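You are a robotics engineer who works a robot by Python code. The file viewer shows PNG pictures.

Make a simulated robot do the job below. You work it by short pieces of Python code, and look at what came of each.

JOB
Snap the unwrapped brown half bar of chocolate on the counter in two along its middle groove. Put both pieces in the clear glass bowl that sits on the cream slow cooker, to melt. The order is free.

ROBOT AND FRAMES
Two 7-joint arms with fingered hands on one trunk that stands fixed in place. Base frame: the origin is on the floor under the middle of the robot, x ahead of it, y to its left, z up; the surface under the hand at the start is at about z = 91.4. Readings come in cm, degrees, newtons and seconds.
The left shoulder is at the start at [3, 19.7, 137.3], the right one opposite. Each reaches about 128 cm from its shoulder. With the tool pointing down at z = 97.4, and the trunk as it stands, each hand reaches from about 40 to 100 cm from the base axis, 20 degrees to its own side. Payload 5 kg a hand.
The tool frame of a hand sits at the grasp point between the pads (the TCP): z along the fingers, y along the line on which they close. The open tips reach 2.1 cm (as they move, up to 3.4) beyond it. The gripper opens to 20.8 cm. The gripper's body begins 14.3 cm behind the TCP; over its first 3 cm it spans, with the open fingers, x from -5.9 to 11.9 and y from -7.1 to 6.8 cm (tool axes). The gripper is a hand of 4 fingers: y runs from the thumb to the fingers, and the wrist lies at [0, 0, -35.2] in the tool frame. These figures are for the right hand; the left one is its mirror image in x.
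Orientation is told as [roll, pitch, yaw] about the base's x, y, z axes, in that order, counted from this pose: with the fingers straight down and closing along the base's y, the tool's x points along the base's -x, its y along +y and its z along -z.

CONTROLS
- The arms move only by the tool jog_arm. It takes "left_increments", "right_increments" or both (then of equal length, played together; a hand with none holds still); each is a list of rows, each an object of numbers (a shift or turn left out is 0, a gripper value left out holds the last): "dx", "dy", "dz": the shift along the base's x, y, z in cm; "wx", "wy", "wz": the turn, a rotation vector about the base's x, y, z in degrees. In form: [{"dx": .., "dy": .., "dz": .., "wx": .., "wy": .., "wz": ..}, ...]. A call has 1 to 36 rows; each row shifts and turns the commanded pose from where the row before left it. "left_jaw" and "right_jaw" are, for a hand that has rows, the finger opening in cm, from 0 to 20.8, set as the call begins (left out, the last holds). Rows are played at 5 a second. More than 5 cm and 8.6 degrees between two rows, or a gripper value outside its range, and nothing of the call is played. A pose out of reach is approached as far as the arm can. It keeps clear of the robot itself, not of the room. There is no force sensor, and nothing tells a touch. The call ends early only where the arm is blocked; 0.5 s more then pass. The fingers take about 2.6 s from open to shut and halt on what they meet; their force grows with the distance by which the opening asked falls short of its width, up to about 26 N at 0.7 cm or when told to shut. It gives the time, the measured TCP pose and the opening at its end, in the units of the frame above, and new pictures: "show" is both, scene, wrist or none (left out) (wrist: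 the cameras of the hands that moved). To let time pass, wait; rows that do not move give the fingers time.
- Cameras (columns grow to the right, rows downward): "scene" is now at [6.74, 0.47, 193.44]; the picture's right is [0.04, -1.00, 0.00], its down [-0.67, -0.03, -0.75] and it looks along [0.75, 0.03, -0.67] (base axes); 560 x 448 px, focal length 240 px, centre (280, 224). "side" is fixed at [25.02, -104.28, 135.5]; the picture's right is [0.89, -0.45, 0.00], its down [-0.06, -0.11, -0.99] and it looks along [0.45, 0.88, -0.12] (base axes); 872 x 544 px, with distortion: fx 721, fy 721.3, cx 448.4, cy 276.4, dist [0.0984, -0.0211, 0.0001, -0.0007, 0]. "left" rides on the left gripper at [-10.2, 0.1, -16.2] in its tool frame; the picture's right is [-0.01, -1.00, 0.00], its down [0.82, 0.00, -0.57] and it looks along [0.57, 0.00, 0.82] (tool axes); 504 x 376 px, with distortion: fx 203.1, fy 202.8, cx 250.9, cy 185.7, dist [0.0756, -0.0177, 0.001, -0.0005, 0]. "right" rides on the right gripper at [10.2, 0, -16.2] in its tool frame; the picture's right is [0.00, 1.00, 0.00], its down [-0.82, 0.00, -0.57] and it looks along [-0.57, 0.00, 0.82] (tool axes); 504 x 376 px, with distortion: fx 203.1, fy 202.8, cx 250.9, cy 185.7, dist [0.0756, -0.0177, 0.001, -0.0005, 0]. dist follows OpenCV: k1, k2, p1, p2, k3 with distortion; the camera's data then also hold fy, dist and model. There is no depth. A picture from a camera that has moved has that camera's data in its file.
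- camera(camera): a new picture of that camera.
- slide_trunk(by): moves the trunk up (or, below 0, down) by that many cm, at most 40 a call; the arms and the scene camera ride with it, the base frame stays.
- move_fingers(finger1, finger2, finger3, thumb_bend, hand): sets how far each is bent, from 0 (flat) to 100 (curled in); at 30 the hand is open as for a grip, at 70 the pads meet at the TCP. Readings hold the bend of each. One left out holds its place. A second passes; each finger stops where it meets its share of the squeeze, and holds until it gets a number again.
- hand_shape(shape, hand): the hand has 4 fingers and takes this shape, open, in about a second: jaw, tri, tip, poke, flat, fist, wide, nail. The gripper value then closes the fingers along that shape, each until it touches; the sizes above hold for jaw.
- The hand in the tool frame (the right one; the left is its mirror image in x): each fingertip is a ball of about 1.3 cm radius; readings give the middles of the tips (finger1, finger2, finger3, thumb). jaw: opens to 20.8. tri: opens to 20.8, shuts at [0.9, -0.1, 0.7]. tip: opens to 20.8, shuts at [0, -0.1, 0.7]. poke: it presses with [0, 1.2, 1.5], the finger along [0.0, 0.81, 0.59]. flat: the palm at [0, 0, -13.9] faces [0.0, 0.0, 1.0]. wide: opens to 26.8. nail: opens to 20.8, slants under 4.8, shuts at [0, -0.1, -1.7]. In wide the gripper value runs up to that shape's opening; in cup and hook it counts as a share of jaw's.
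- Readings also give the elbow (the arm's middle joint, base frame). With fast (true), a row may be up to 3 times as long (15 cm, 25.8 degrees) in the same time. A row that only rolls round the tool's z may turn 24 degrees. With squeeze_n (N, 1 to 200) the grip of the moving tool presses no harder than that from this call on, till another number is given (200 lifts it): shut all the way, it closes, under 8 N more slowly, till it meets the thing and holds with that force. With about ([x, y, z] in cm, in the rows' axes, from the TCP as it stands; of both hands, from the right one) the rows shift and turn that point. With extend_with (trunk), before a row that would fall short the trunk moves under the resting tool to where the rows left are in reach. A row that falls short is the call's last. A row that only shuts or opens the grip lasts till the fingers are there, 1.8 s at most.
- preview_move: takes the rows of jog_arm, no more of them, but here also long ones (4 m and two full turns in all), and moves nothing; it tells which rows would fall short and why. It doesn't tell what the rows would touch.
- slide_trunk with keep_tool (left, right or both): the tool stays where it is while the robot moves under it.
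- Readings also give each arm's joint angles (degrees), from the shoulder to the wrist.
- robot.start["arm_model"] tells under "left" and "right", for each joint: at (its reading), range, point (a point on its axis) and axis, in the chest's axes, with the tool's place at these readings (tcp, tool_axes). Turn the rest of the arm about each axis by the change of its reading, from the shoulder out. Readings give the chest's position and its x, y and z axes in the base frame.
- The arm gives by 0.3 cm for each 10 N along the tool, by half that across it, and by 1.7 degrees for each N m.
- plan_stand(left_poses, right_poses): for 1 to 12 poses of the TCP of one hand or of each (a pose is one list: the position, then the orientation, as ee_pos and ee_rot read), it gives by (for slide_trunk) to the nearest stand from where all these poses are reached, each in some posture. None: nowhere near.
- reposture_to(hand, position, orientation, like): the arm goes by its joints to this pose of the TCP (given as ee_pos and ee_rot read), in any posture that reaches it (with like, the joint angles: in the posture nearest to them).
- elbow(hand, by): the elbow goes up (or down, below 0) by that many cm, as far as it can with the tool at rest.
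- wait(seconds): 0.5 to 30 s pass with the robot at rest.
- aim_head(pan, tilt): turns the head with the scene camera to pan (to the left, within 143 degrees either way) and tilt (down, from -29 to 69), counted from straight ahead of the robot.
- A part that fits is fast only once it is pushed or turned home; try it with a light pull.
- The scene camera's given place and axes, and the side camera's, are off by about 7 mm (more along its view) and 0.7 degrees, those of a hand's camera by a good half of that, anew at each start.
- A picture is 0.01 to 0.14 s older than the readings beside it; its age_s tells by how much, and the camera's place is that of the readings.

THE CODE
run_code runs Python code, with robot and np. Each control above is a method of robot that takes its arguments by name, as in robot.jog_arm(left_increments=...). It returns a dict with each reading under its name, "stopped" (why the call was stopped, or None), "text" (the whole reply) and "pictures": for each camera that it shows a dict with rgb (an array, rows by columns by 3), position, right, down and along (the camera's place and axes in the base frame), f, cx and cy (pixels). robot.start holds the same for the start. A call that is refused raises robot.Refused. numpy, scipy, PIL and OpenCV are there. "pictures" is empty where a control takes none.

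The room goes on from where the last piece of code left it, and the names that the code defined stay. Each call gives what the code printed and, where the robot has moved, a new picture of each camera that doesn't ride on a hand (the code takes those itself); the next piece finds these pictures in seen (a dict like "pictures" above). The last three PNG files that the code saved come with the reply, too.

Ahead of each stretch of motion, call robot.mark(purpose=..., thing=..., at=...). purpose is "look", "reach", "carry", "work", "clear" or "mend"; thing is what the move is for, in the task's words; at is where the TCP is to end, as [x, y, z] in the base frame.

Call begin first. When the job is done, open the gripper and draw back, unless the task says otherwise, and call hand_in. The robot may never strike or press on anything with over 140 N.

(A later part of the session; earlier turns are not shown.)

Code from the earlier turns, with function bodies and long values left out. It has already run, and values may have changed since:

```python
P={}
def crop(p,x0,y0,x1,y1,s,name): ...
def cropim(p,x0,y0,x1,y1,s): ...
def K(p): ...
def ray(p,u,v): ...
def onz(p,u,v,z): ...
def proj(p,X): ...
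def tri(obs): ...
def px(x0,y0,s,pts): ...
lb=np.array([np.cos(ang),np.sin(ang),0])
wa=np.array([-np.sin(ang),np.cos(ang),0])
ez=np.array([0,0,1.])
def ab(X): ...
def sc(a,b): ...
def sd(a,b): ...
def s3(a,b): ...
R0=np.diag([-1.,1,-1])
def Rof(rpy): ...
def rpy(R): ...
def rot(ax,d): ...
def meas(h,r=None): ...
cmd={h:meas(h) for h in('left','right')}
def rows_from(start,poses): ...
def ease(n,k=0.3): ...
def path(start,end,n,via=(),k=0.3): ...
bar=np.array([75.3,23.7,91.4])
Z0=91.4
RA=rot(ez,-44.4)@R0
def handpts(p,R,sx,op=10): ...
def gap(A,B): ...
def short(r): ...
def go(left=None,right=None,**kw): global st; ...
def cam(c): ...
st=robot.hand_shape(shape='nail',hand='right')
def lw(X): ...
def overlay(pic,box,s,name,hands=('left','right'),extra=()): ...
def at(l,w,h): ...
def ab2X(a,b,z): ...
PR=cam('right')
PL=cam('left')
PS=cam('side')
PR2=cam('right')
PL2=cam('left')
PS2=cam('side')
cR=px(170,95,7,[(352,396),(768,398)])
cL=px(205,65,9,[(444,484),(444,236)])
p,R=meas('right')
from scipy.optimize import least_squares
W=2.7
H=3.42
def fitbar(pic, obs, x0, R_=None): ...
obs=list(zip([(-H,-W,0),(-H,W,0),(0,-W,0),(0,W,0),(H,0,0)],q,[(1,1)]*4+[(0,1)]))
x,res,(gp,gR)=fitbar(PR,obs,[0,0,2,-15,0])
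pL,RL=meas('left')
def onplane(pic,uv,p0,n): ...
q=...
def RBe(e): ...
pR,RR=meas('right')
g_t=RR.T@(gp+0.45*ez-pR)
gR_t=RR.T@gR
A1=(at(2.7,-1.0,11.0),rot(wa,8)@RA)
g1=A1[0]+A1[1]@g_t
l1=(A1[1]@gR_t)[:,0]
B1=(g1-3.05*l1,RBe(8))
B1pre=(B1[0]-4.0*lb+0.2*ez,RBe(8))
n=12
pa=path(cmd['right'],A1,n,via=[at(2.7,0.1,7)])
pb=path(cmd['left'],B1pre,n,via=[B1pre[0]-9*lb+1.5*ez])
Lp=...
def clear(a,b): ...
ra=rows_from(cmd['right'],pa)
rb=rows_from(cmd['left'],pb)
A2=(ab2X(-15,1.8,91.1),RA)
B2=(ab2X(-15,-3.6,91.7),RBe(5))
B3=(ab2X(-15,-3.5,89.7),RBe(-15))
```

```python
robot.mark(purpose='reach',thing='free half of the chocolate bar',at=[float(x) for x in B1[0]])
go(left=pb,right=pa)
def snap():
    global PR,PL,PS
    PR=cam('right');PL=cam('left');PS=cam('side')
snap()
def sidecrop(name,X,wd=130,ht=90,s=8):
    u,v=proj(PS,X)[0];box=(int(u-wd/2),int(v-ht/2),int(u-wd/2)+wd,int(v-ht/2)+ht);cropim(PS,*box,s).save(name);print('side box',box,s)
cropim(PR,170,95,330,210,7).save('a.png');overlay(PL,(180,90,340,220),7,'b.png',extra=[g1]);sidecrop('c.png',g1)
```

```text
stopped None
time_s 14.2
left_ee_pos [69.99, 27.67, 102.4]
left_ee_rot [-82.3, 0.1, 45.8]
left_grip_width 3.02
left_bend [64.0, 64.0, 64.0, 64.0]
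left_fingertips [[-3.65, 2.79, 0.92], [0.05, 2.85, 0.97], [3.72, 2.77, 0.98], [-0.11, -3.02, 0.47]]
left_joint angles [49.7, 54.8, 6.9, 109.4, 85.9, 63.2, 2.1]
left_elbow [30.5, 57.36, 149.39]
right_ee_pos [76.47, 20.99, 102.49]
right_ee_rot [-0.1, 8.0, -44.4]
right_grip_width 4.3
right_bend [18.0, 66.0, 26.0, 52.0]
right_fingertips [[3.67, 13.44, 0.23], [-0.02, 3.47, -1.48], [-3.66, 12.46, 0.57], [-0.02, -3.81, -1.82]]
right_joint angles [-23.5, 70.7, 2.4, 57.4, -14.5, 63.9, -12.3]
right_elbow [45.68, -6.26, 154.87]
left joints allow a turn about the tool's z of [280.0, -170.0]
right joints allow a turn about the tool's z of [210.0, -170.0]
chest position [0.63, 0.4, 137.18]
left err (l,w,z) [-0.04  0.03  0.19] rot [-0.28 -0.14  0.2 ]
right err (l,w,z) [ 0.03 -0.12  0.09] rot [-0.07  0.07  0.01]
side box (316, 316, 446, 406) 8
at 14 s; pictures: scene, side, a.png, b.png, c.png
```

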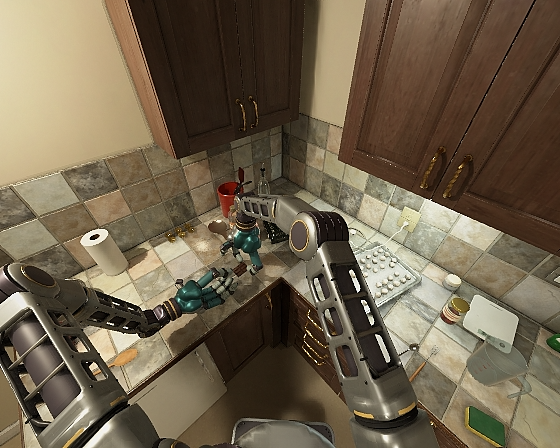

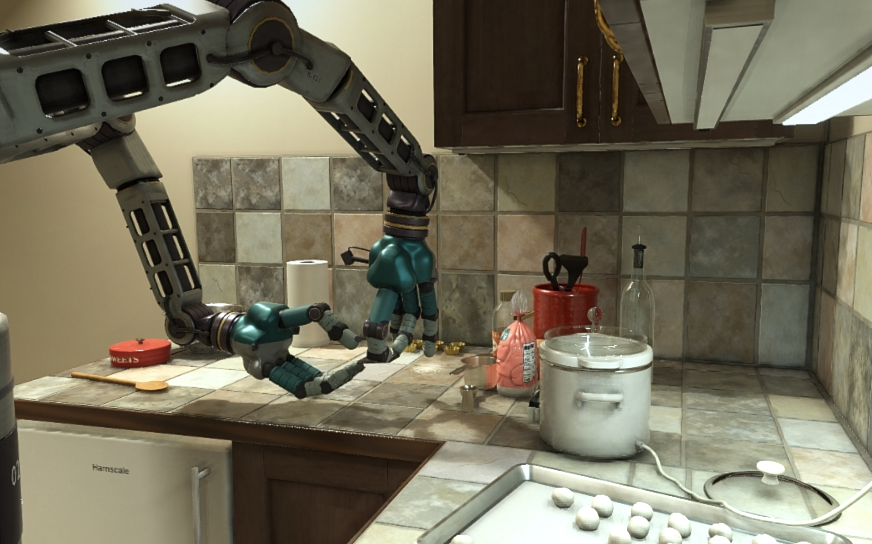

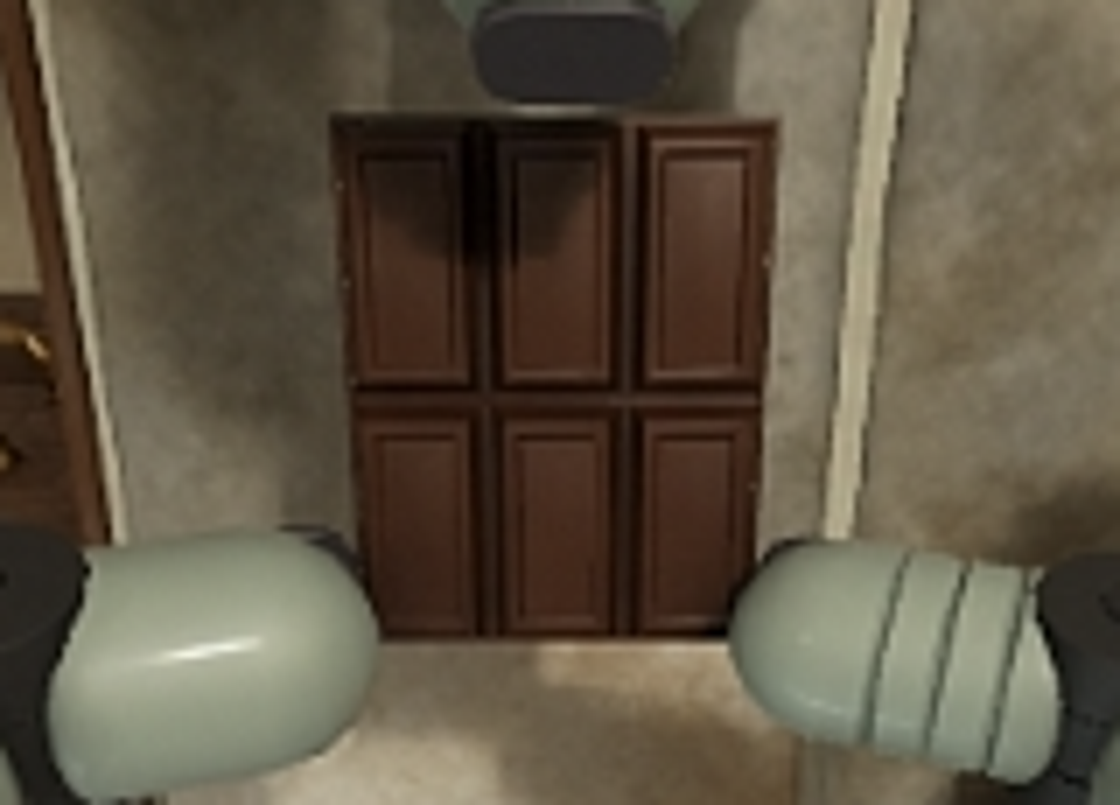

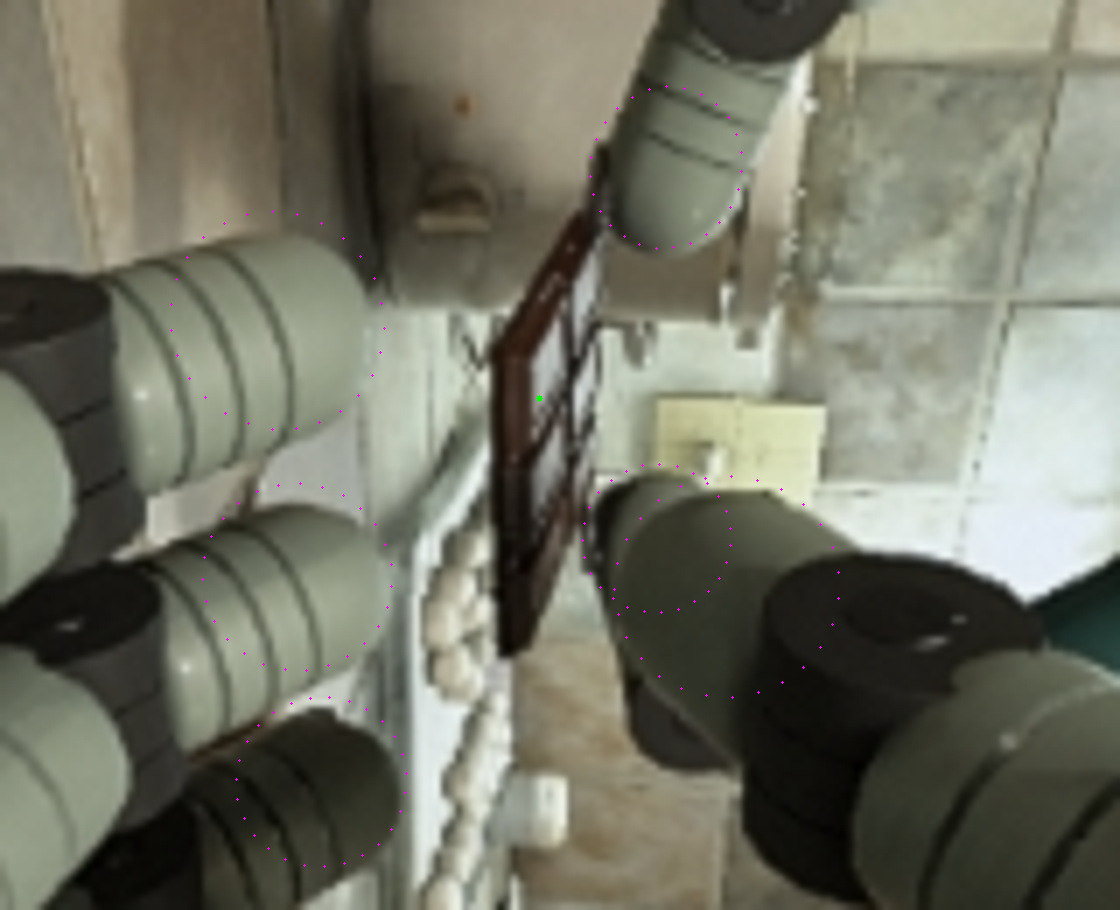

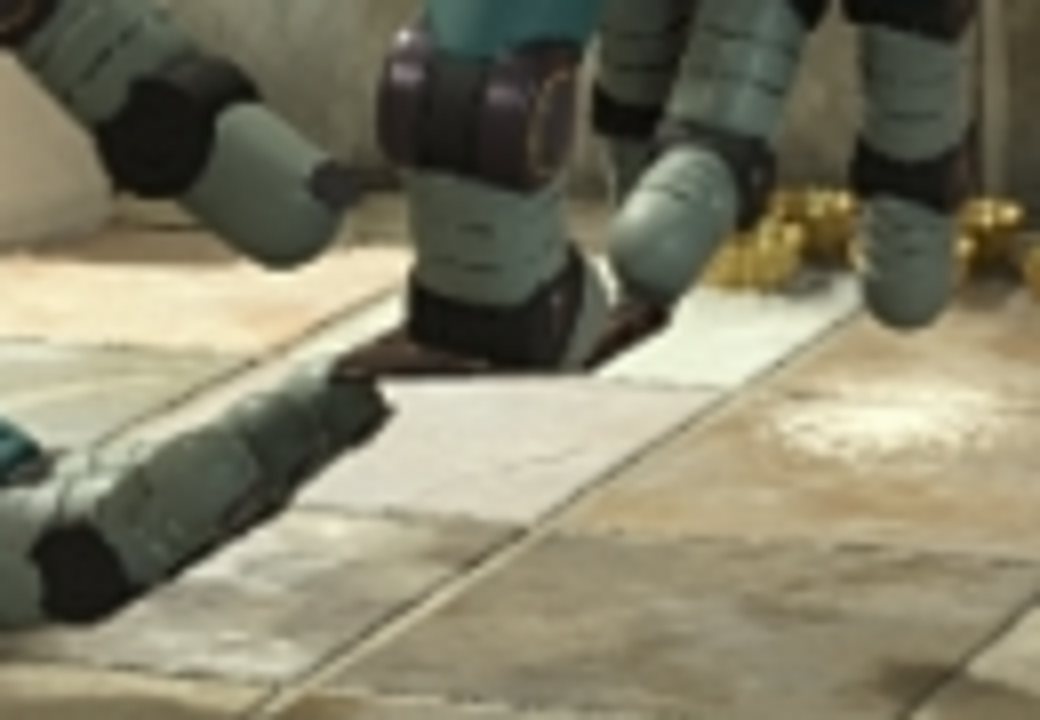

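```python
oR=np.array([2.1,-0.7]);oL=np.array([-0.6,-2.2])
cR=np.array(px(170,95,7,[(331,117),(781,121)]))+oR;cL=np.array(px(180,90,7,[(503,655),(492,350)]))+oL
E=[]
for i in range(2): X,e=tri([(PR,*cR[i]),(PL,*cL[i])]);print(lw(X),e);E.append(X)
E=np.mean(E,0)
pL,RL=meas('left');pR,RR=meas('right')
print('end, bottom',lw(E),'in left tool',RL.T@(E-pL),'in right tool',RR.T@(E-pR))
print('planned groove',lw(g1),'B1',lw(B1[0]),'left now',lw(pL),'right',lw(pR))
print('finger side far bottom', lw(onplane(PL,np.array(px(180,90,7,[(578,215)])[0])+oL,E+2.7*wa,wa)))
```

```text
[-3.13 -3.71 10.49] [0.09 0.09]
[-3.08  1.59 10.29] [0.01 0.01]
end, bottom [-3.1  -1.06 10.39] in left tool [0.19 0.14 3.52] in right tool [5.68 0.06 1.51]
planned groove [ 0.52 -0.93 10.7 ] B1 [-2.53 -0.91 10.61] left now [-6.57 -0.88 11.  ] right [ 2.73 -1.12 11.09]
finger side far bottom [ 3.43  1.64 10.94]
at 14 s; pictures: none, as the robot has not moved
```

```python
B1=(at(-2.65,-1.08,10.62),RBe(6))
robot.mark(purpose='reach',thing='free half of the chocolate bar',at=[float(x) for x in B1[0]])
go(left=path(cmd['left'],B1,5))
PL=cam('left');cropim(PL,180,90,340,220,7).save('c.png')
pL,RL=meas('left');print('end in left tool',RL.T@(E-pL))
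q=RL.T@(E-pL)
if abs(q[1]-0.35)<0.45 and -0.8<q[2]<0.1:
    go(left=[cmd['left']]*2,left_jaw=0,squeeze_n=7)
snap()
cropim(PR,170,75,330,210,7).save('a.png');cropim(PL,180,90,340,220,7).save('b.png');sidecrop('d.png',g1)
```

```text
stopped None
time_s 15.9
left_ee_pos [72.5, 24.73, 102.34]
left_ee_rot [-84.1, 0.1, 45.5]
left_grip_width 3.02
left_bend [64.0, 64.0, 64.0, 64.0]
left_fingertips [[-3.65, 2.79, 0.92], [0.05, 2.85, 0.97], [3.72, 2.77, 0.98], [-0.11, -3.02, 0.47]]
left_joint angles [48.0, 57.4, 8.8, 107.7, 88.0, 62.5, 1.2]
left_elbow [31.87, 56.44, 147.61]
right_ee_pos [76.43, 21.02, 102.43]
right_ee_rot [-0.1, 8.0, -44.4]
right_grip_width 4.3
right_bend [18.0, 66.0, 26.0, 52.0]
right_fingertips [[3.67, 13.44, 0.23], [-0.02, 3.47, -1.48], [-3.66, 12.46, 0.57], [-0.02, -3.81, -1.82]]
right_joint angles [-23.5, 70.7, 2.4, 57.5, -14.5, 63.8, -12.3]
right_elbow [45.45, -6.01, 155.11]
left joints allow a turn about the tool's z of [170.0, -170.0]
chest position [0.63, 0.36, 137.19]
left err (l,w,z) [-0.07 -0.14  0.32] rot [-0.14 -0.   -0.1 ]
right err (l,w,z) [-0.02 -0.12  0.03] rot [-0.07  0.07  0.01]
end in left tool [-0.17  0.59 -0.32]
stopped None
time_s 17.8
left_ee_pos [72.52, 24.74, 102.34]
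left_ee_rot [-84.3, 0.3, 45.6]
left_grip_width 0.14
left_bend [71.0, 70.0, 71.0, 69.0]
left_fingertips [[-3.72, 0.96, 0.8], [-0.07, 1.31, 0.85], [3.76, 0.86, 0.74], [0.0, -1.78, 0.5]]
left_joint angles [48.0, 57.5, 8.8, 107.6, 88.0, 62.6, 1.3]
left_elbow [32.02, 56.6, 147.42]
right_ee_pos [76.41, 21.06, 102.42]
right_ee_rot [-0.1, 8.0, -44.4]
right_grip_width 4.33
right_bend [18.0, 66.0, 26.0, 52.0]
right_fingertips [[3.67, 13.44, 0.23], [-0.02, 3.47, -1.48], [-3.66, 12.46, 0.57], [-0.02, -3.81, -1.82]]
right_joint angles [-23.5, 70.7, 2.4, 57.5, -14.5, 63.8, -12.3]
right_elbow [45.45, -6.01, 155.11]
left joints allow a turn about the tool's z of [170.0, -170.0]
chest position [0.64, 0.38, 137.18]
left err (l,w,z) [-0.06 -0.12  0.32] rot [-0.42 -0.    0.  ]
right err (l,w,z) [-0.06 -0.11  0.02] rot [-0.07  0.07  0.01]
side box (316, 316, 446, 406) 8
at 18 s; pictures: scene, side, a.png, b.png, d.png
```

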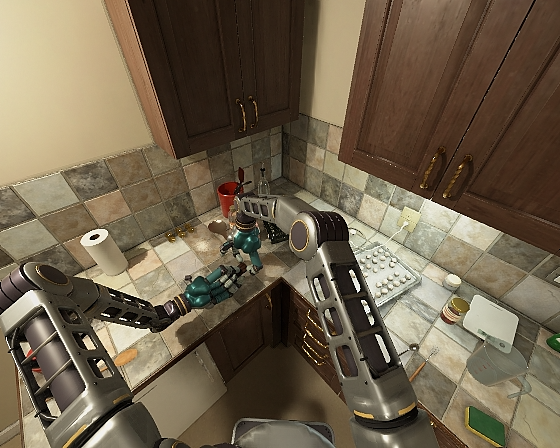

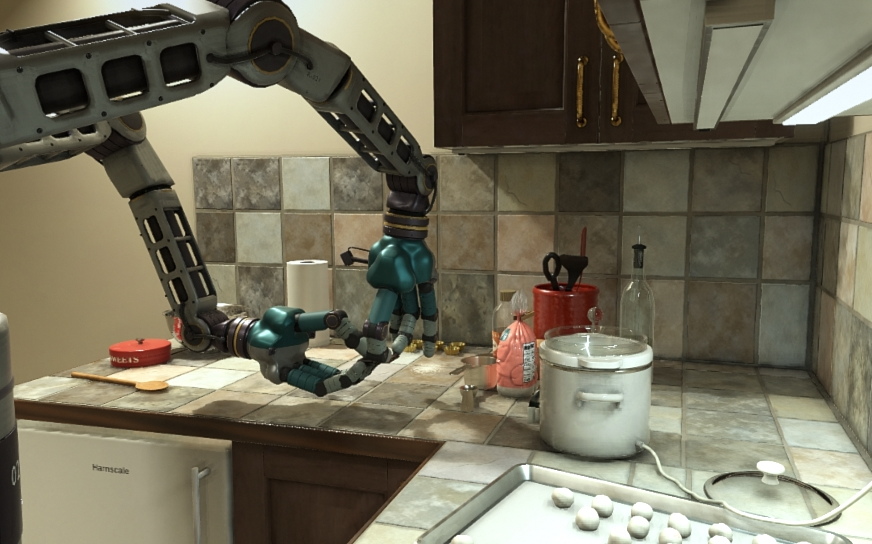

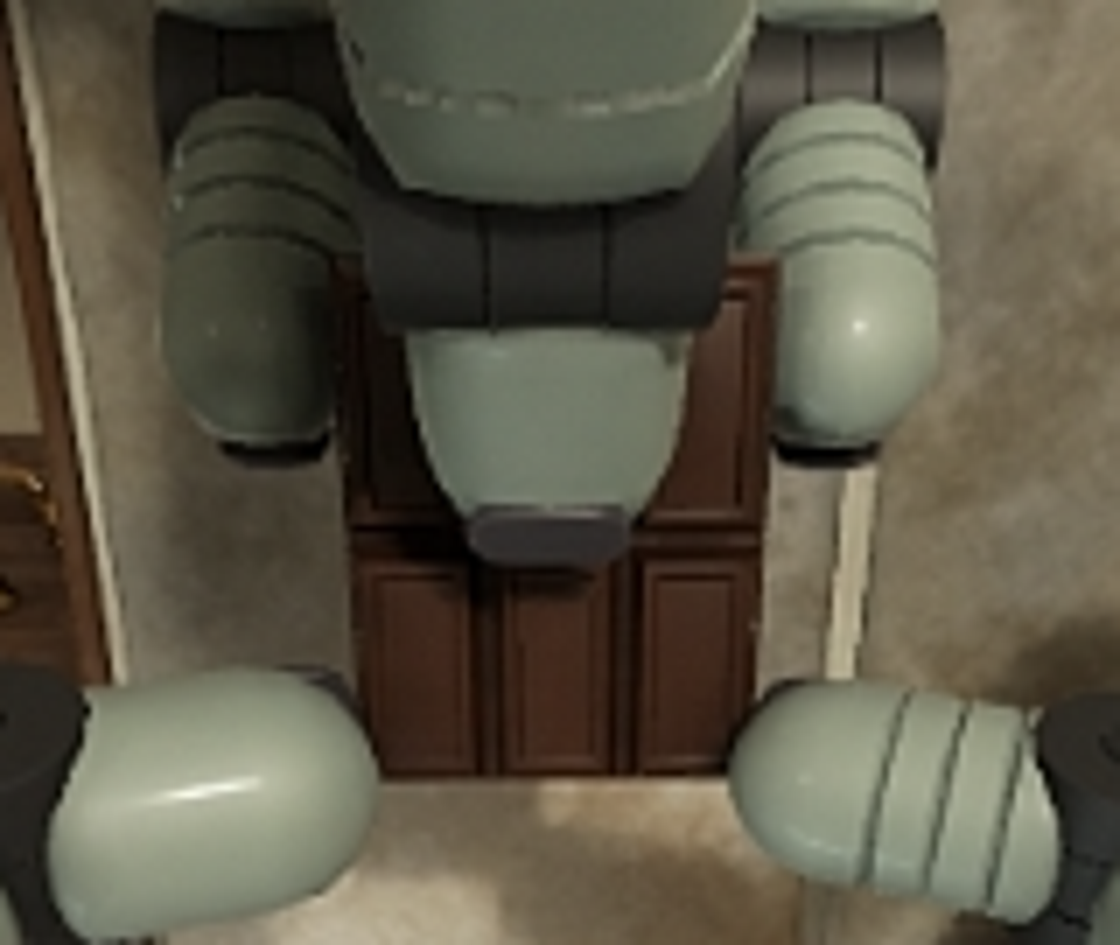

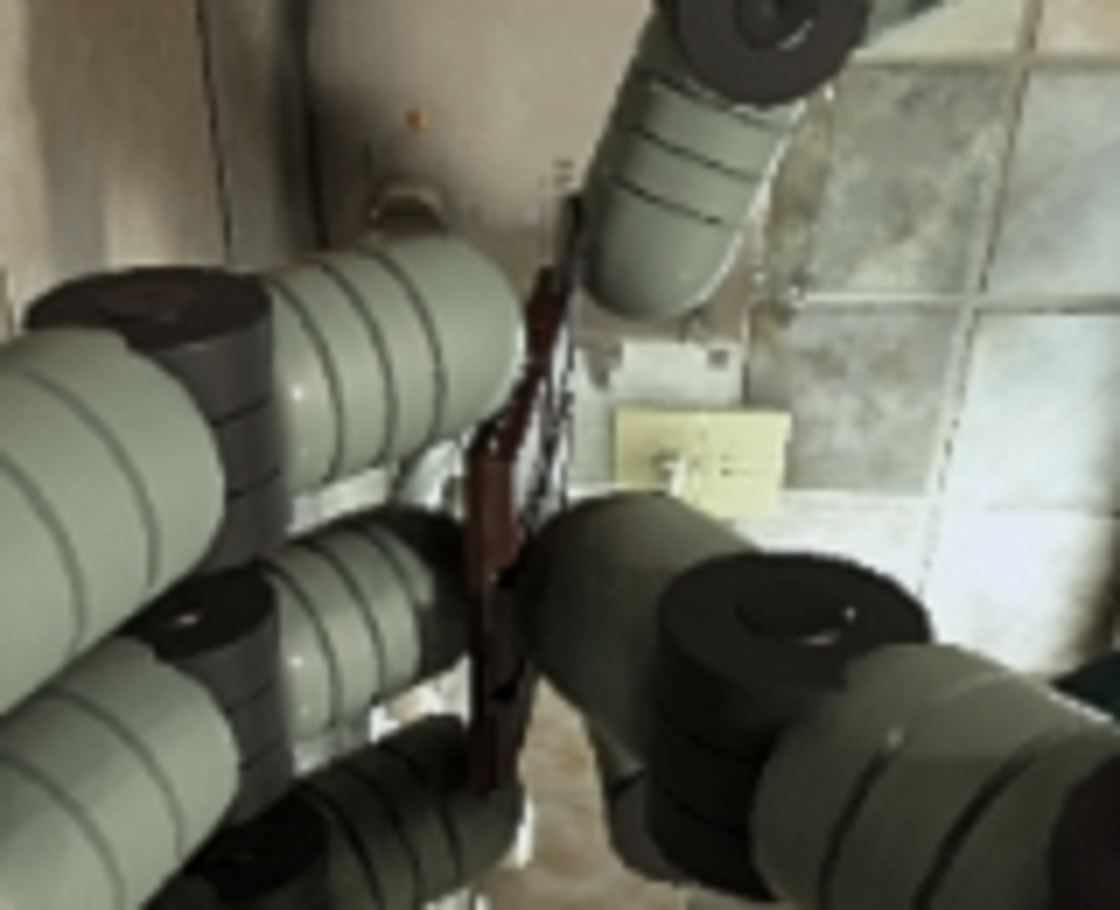

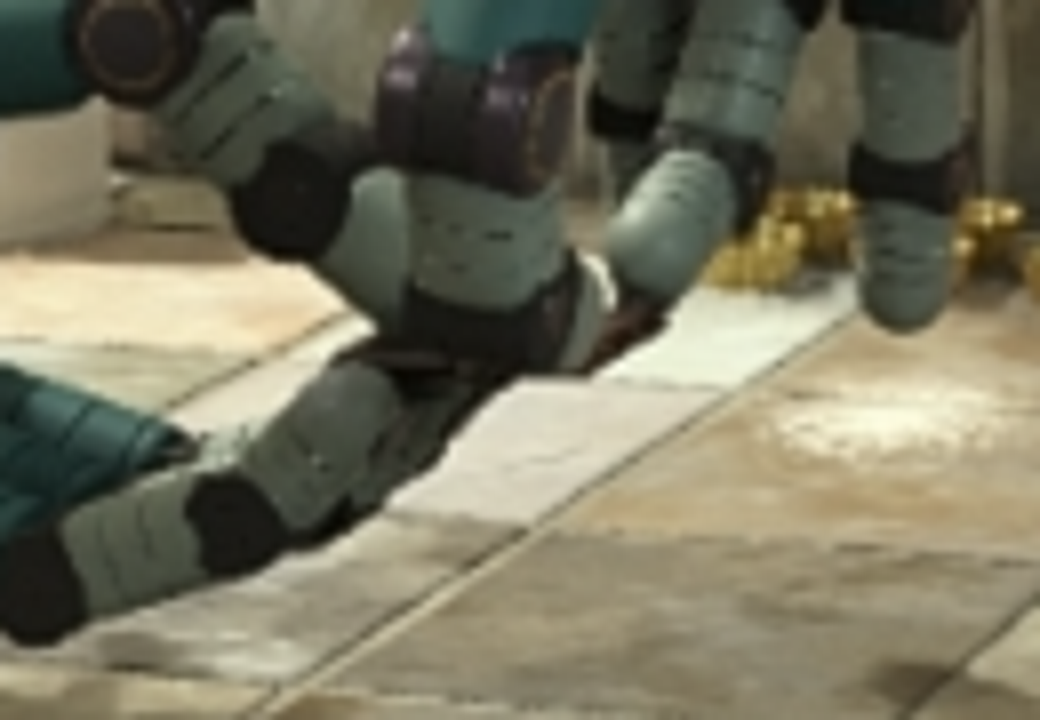

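```python
robot.mark(purpose='carry',thing='half bar of chocolate',at=[float(x) for x in ab2X(-15,1.8,91.1)])
st=robot.move_fingers(finger1=0,finger3=0,hand='right');short(st)
snap()
cropim(PR,170,75,330,210,7).save('a.png');cropim(PL,180,90,340,220,7).save('b.png')
cropim(PR,0,180,260,376,4).save('c.png')
```

```text
stopped None
time_s 18.8
left_ee_pos [72.52, 24.74, 102.33]
left_ee_rot [-84.3, 0.3, 45.6]
left_grip_width 0.1
left_bend [71.0, 70.0, 71.0, 69.0]
left_fingertips [[-3.65, 0.9, 0.84], [-0.07, 1.31, 0.85], [3.76, 0.86, 0.74], [0.0, -1.78, 0.5]]
left_joint angles [48.0, 57.5, 8.8, 107.6, 88.0, 62.6, 1.3]
left_elbow [32.02, 56.6, 147.42]
right_ee_pos [76.42, 21.05, 102.42]
right_ee_rot [-0.1, 8.0, -44.4]
right_grip_width 16.81
right_bend [14.0, 66.0, 19.0, 52.0]
right_fingertips [[3.63, 14.11, -0.09], [-0.02, 3.47, -1.48], [-3.69, 13.59, -0.04], [-0.02, -3.81, -1.82]]
right_joint angles [-23.5, 70.7, 2.4, 57.5, -14.5, 63.8, -12.3]
right_elbow [45.45, -6.01, 155.11]
chest position [0.64, 0.38, 137.18]
at 19 s; pictures: scene, side, a.png, b.png, c.png
```

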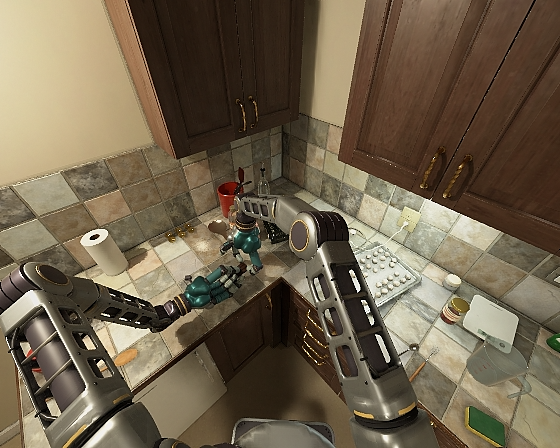

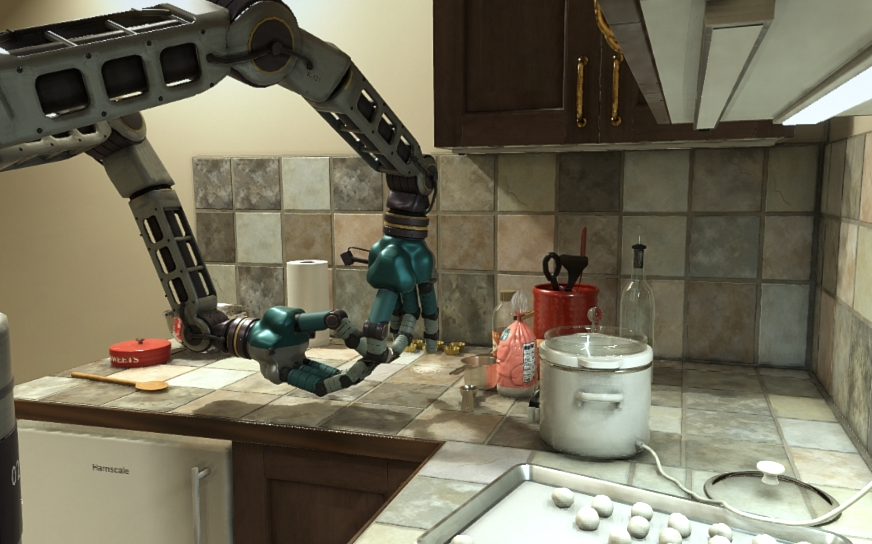

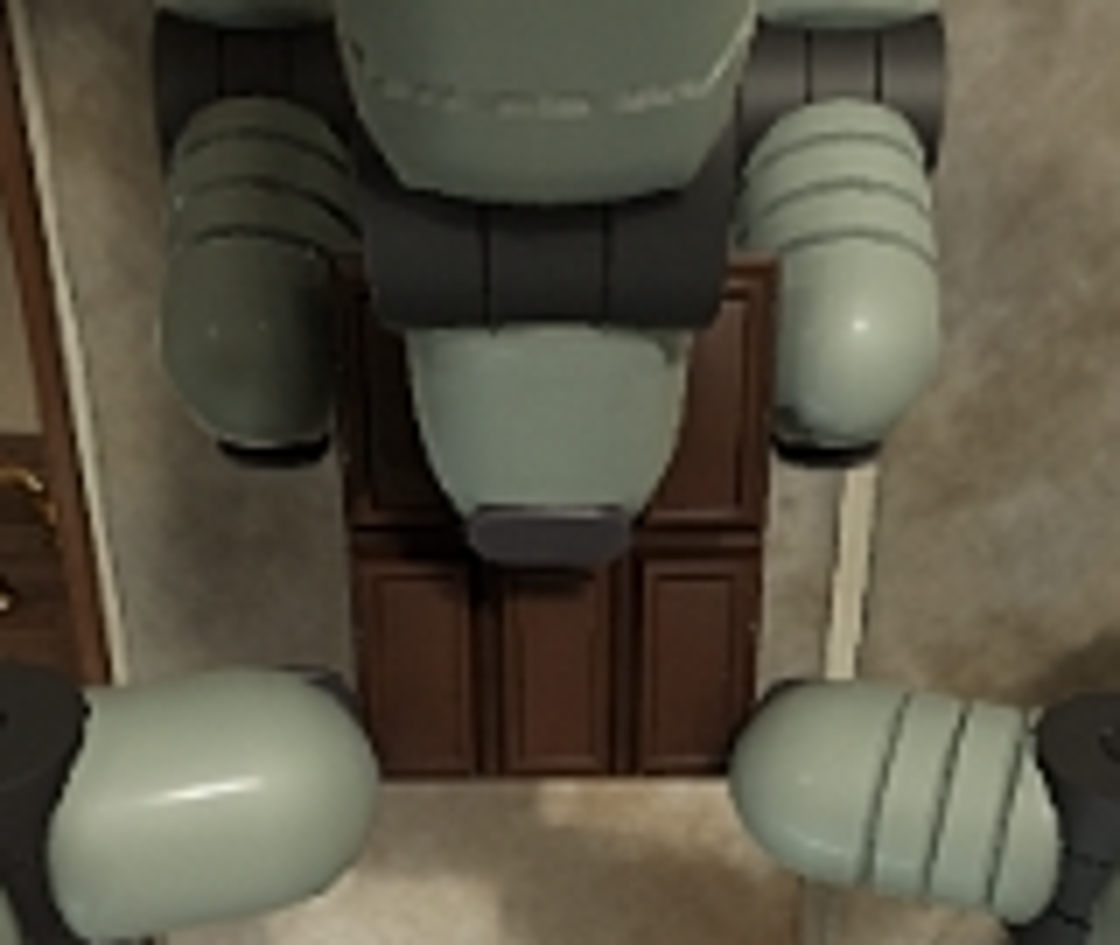

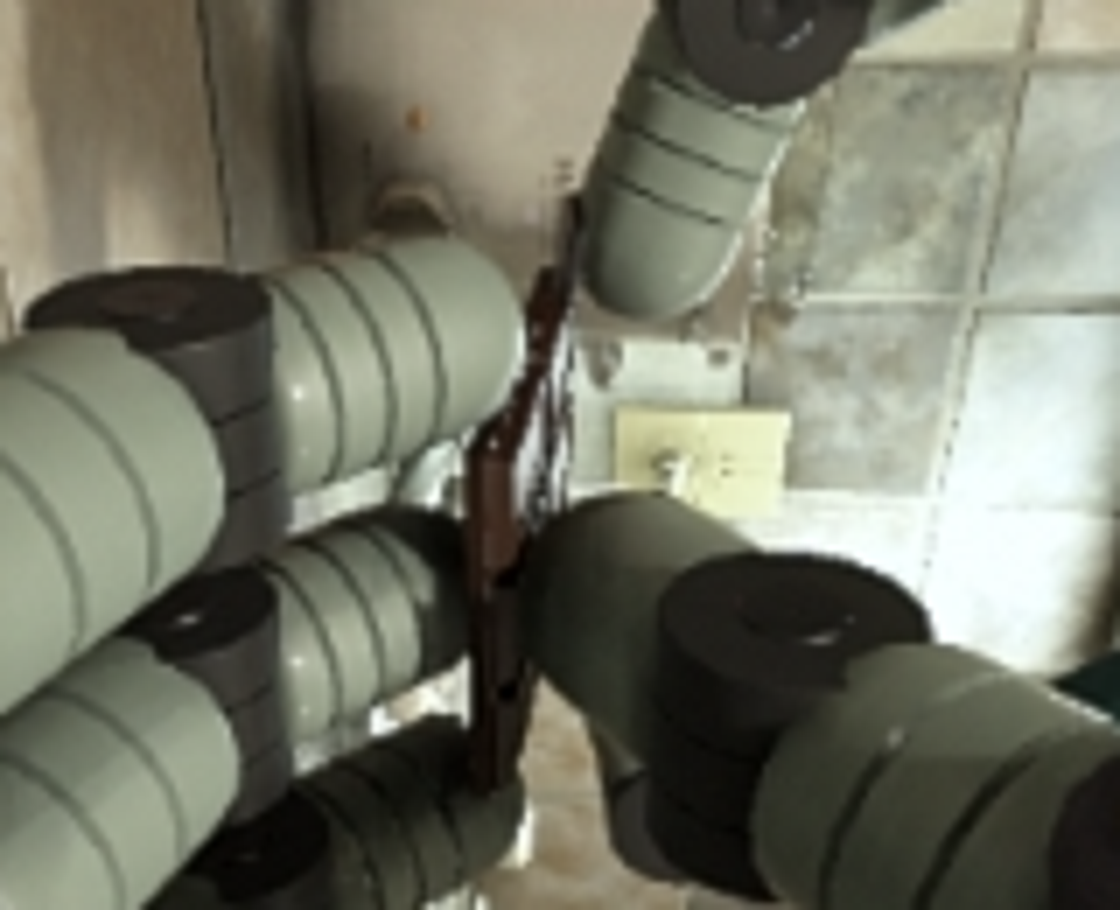

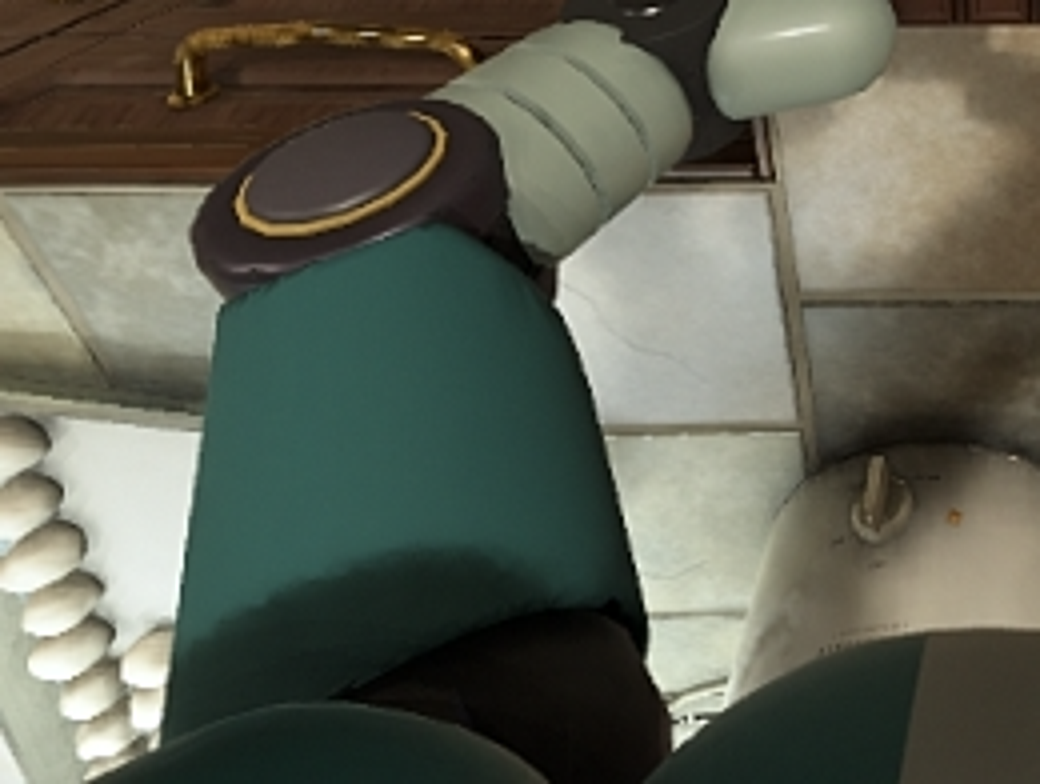

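```python
Zc=91.27
def oR_on(q,z=Zc): return ab(onz(PR,*(np.array(q)+oR),z))
print('right counter tile edge',[oR_on(q) for q in px(0,180,4,[(20,185),(200,187),(670,184),(770,182)])])
print('left counter: wood outer, wood/tile',[oR_on(q) for q in px(170,75,7,[(0,130),(27,130),(82,680),(110,680)])])
cropim(PR,130,60,220,240,5).save('a.png')
cropim(P['side'],340,415,480,544,7).save('b.png')
cropim(PL,120,0,260,140,7).save('c.png')
print('start right cam', [ab(onz(P['right'],(a-756)/1.5,b/1.5,Zc)) for a,b in[(1243,193),(1140,66),(1088,0)]])
```

```text
right counter tile edge [array([-30.19,  -0.39,  91.27]), array([-23.37,  -0.16,  91.27]), array([-4.38,  0.06, 91.27]), array([-0.1 ,  0.  , 91.27])]
left counter: wood outer, wood/tile [array([ -0.17, -20.78,  91.27]), array([  0.31, -20.78,  91.27]), array([ -0.45, -10.05,  91.27]), array([  0.15, -10.05,  91.27])]
start right cam [array([-0.36,  0.1 , 91.27]), array([-31.62,  -0.06,  91.27]), array([-42.97,  -0.12,  91.27])]
at 19 s; pictures: a.png, b.png, c.png
```

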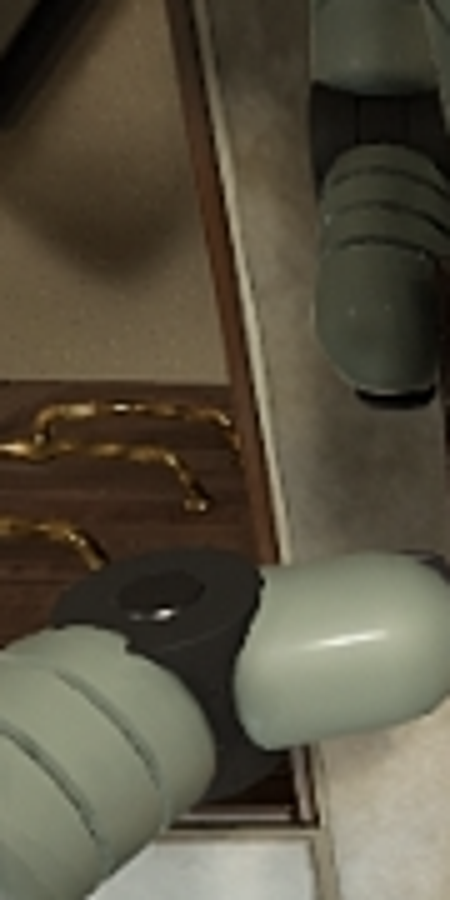

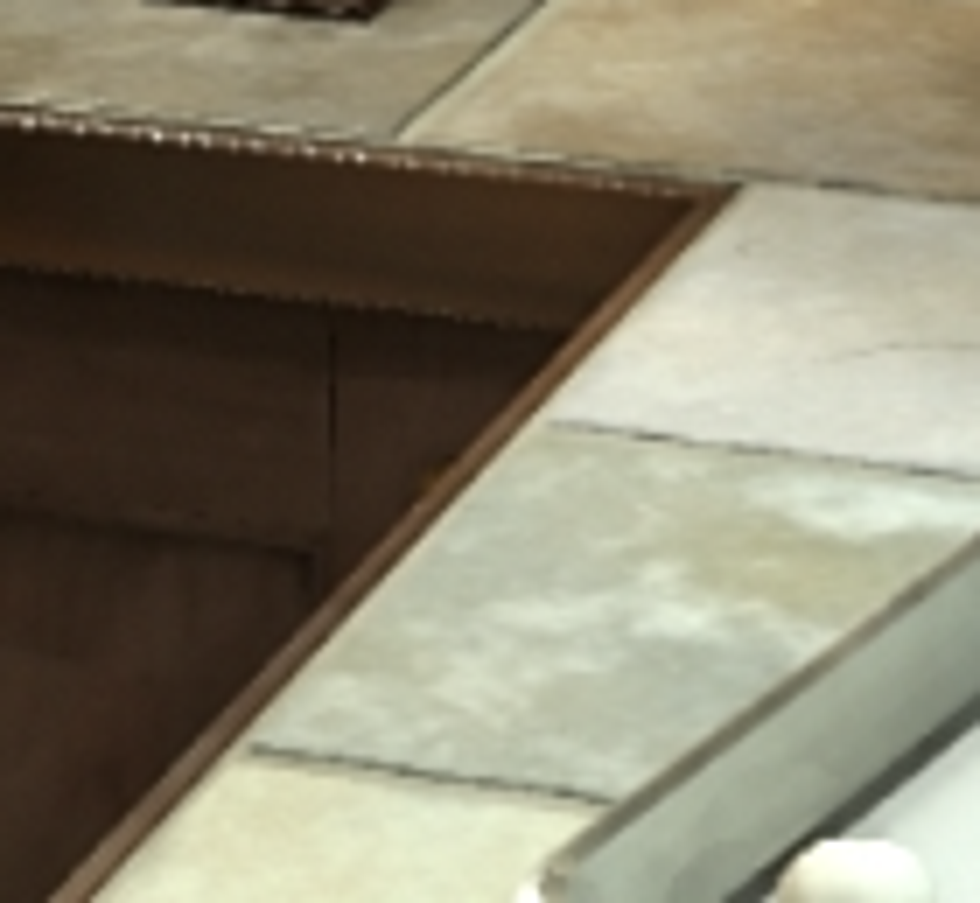

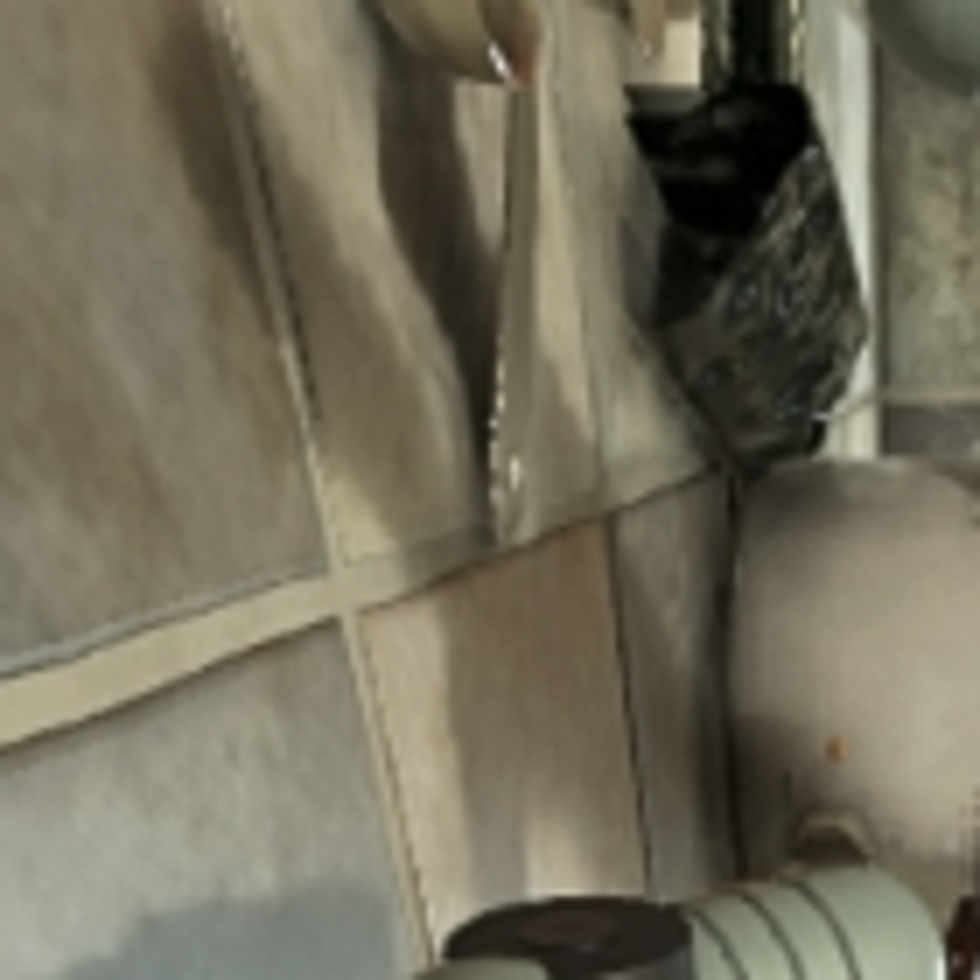

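```python
rel=cmd['left'][0]-cmd['right'][0];print('rel cmd',rel@lb,rel@wa,rel@ez)
mrel=meas('left')[0]-meas('right')[0];print('rel meas',mrel@lb,mrel@wa,mrel@ez)
A2=(ab2X(-15,1.65,Zc+1.9),RA)
n=24
pa=path(cmd['right'],A2,n,via=[ab2X(-6,-8,103.5),ab2X(-15,1.65,102.5)])
ss=ease(n)
pb=[(a[0]+rel+s*(0.3*ez-0.02*lb),RBe(6-3*s)) for a,s in zip(pa,ss)]
Lq=[((x,7.0,-7),1.9) for x in(-3.7,3.7)]+[((x,3.6,-2.2),1.7) for x in(-3.7,3.7)]+[((x,1.2,0.85),1.7) for x in(-3.7,3.7)]+[((-10.2,0,-16.2),2.2),((-2,3,-17),5),((2,3,-17),5),((0,0,-35),6.5)]
def cdist(X):
    a,b,z=ab(X);dz=max(z-Zc,0)
    return min(np.hypot(max(-0.65-a,0),dz),np.hypot(max(-0.65-b,0),dz))
print([round(float(min(cdist(b[0]+b[1]@np.array(q))-r for q,r in Lq)),1) for b in pb])
print([clear(a,b)[0] for a,b in zip(pa,pb)])
r=robot.preview_move(right_increments=rows_from(cmd['right'],pa),left_increments=rows_from(cmd['left'],pb));print(r['text'])
```

```text
rel cmd -5.349999999999999 -0.08000000000000299 -0.37999999999999545
rel meas -5.368201177062254 -0.09228284015708657 -0.09000000000000341
[2.6, 2.7, 2.7, 2.8, 2.8, 2.9, 2.9, 3.0, 2.9, 2.9, 2.7, 2.7, 3.0, 3.7, 4.5, 5.5, 6.4, 5.4, 4.0, 2.9, 1.9, 1.2, 0.8, 0.7]
[5.9, 5.9, 5.8, 5.8, 5.7, 5.6, 5.6, 5.5, 5.4, 5.3, 5.2, 5.1, 5.0, 4.9, 4.8, 4.7, 4.6, 4.5, 4.4, 4.3, 4.3, 4.2, 4.2, 4.2]
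every row is in reach
left fingertips at the last pose, as now bent (base frame): [[69.4, -2.0, 92.3], [66.9, -4.7, 91.9], [64.2, -7.2, 92.3], [66.7, -4.5, 94.9]]
right fingertips at the last pose, as now bent (base frame): [[77.4, 4.8, 93.4], [72.6, -5.3, 94.8], [82.4, -0.7, 93.3], [67.5, -10.5, 95.1]]
at 19 s; pictures: scene, side
```

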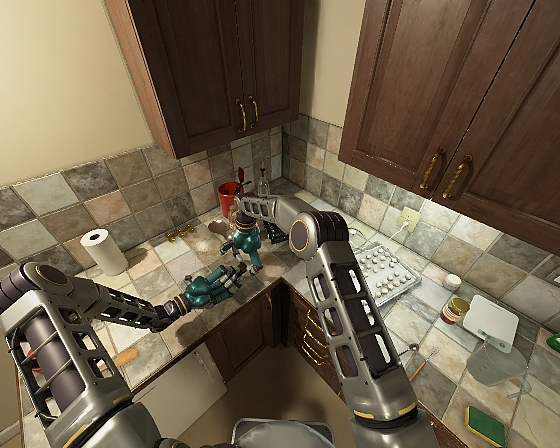

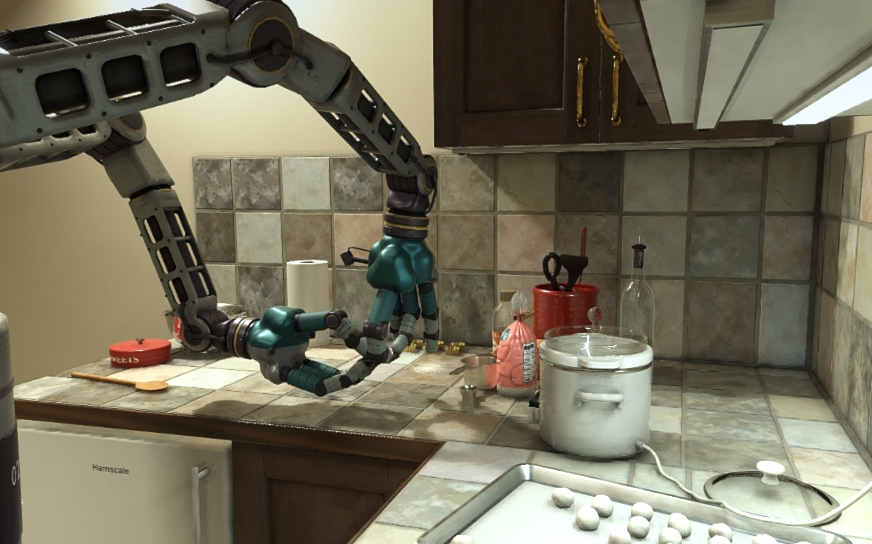

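```python
go(left=pb,right=pa)
snap()
g2=ab2X(-15,-0.55,Zc+1.9)
cropim(PR,150,75,350,210,5.6).save('a.png');cropim(PL,160,70,340,230,6).save('b.png');sidecrop('c.png',g2)
print(ab(meas('left')[0]),ab(meas('right')[0]))
```

```text
stopped None
time_s 24.1
left_ee_pos [66.2, -4.13, 93.16]
left_ee_rot [-87.1, 0.3, 45.5]
left_grip_width 0.01
left_bend [71.0, 70.0, 71.0, 69.0]
left_fingertips [[-3.71, 1.03, 0.79], [-0.07, 1.31, 0.85], [3.69, 0.67, 0.79], [0.02, -1.67, 0.54]]
left_joint angles [38.9, 81.6, 15.2, 115.6, 111.8, 63.9, -36.6]
left_elbow [40.86, 48.25, 129.88]
right_ee_pos [70.12, -7.9, 93.46]
right_ee_rot [-0.1, -0.1, -44.5]
right_grip_width 16.74
right_bend [14.0, 66.0, 18.0, 52.0]
right_fingertips [[3.63, 14.11, -0.09], [-0.02, 3.47, -1.48], [-3.7, 13.66, -0.14], [0.08, -3.64, -1.84]]
right_joint angles [-12.5, 54.7, -7.5, 95.7, -24.8, 35.0, -16.4]
right_elbow [43.91, -19.74, 162.74]
left joints allow a turn about the tool's z of [180.0, -300.0]
right joints allow a turn about the tool's z of [250.0, -180.0]
chest position [0.47, 0.06, 137.07]
left err (l,w,z) [-0.1  -0.18  0.07] rot [-0.28  0.14 -0.1 ]
right err (l,w,z) [-0.03 -0.21  0.29] rot [-0.14 -0.   -0.1 ]
side box (347, 418, 477, 508) 8
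[-15.26  -3.82  93.16] [-15.21   1.62  93.46]
at 24 s; pictures: scene, side, a.png, b.png, c.png
```

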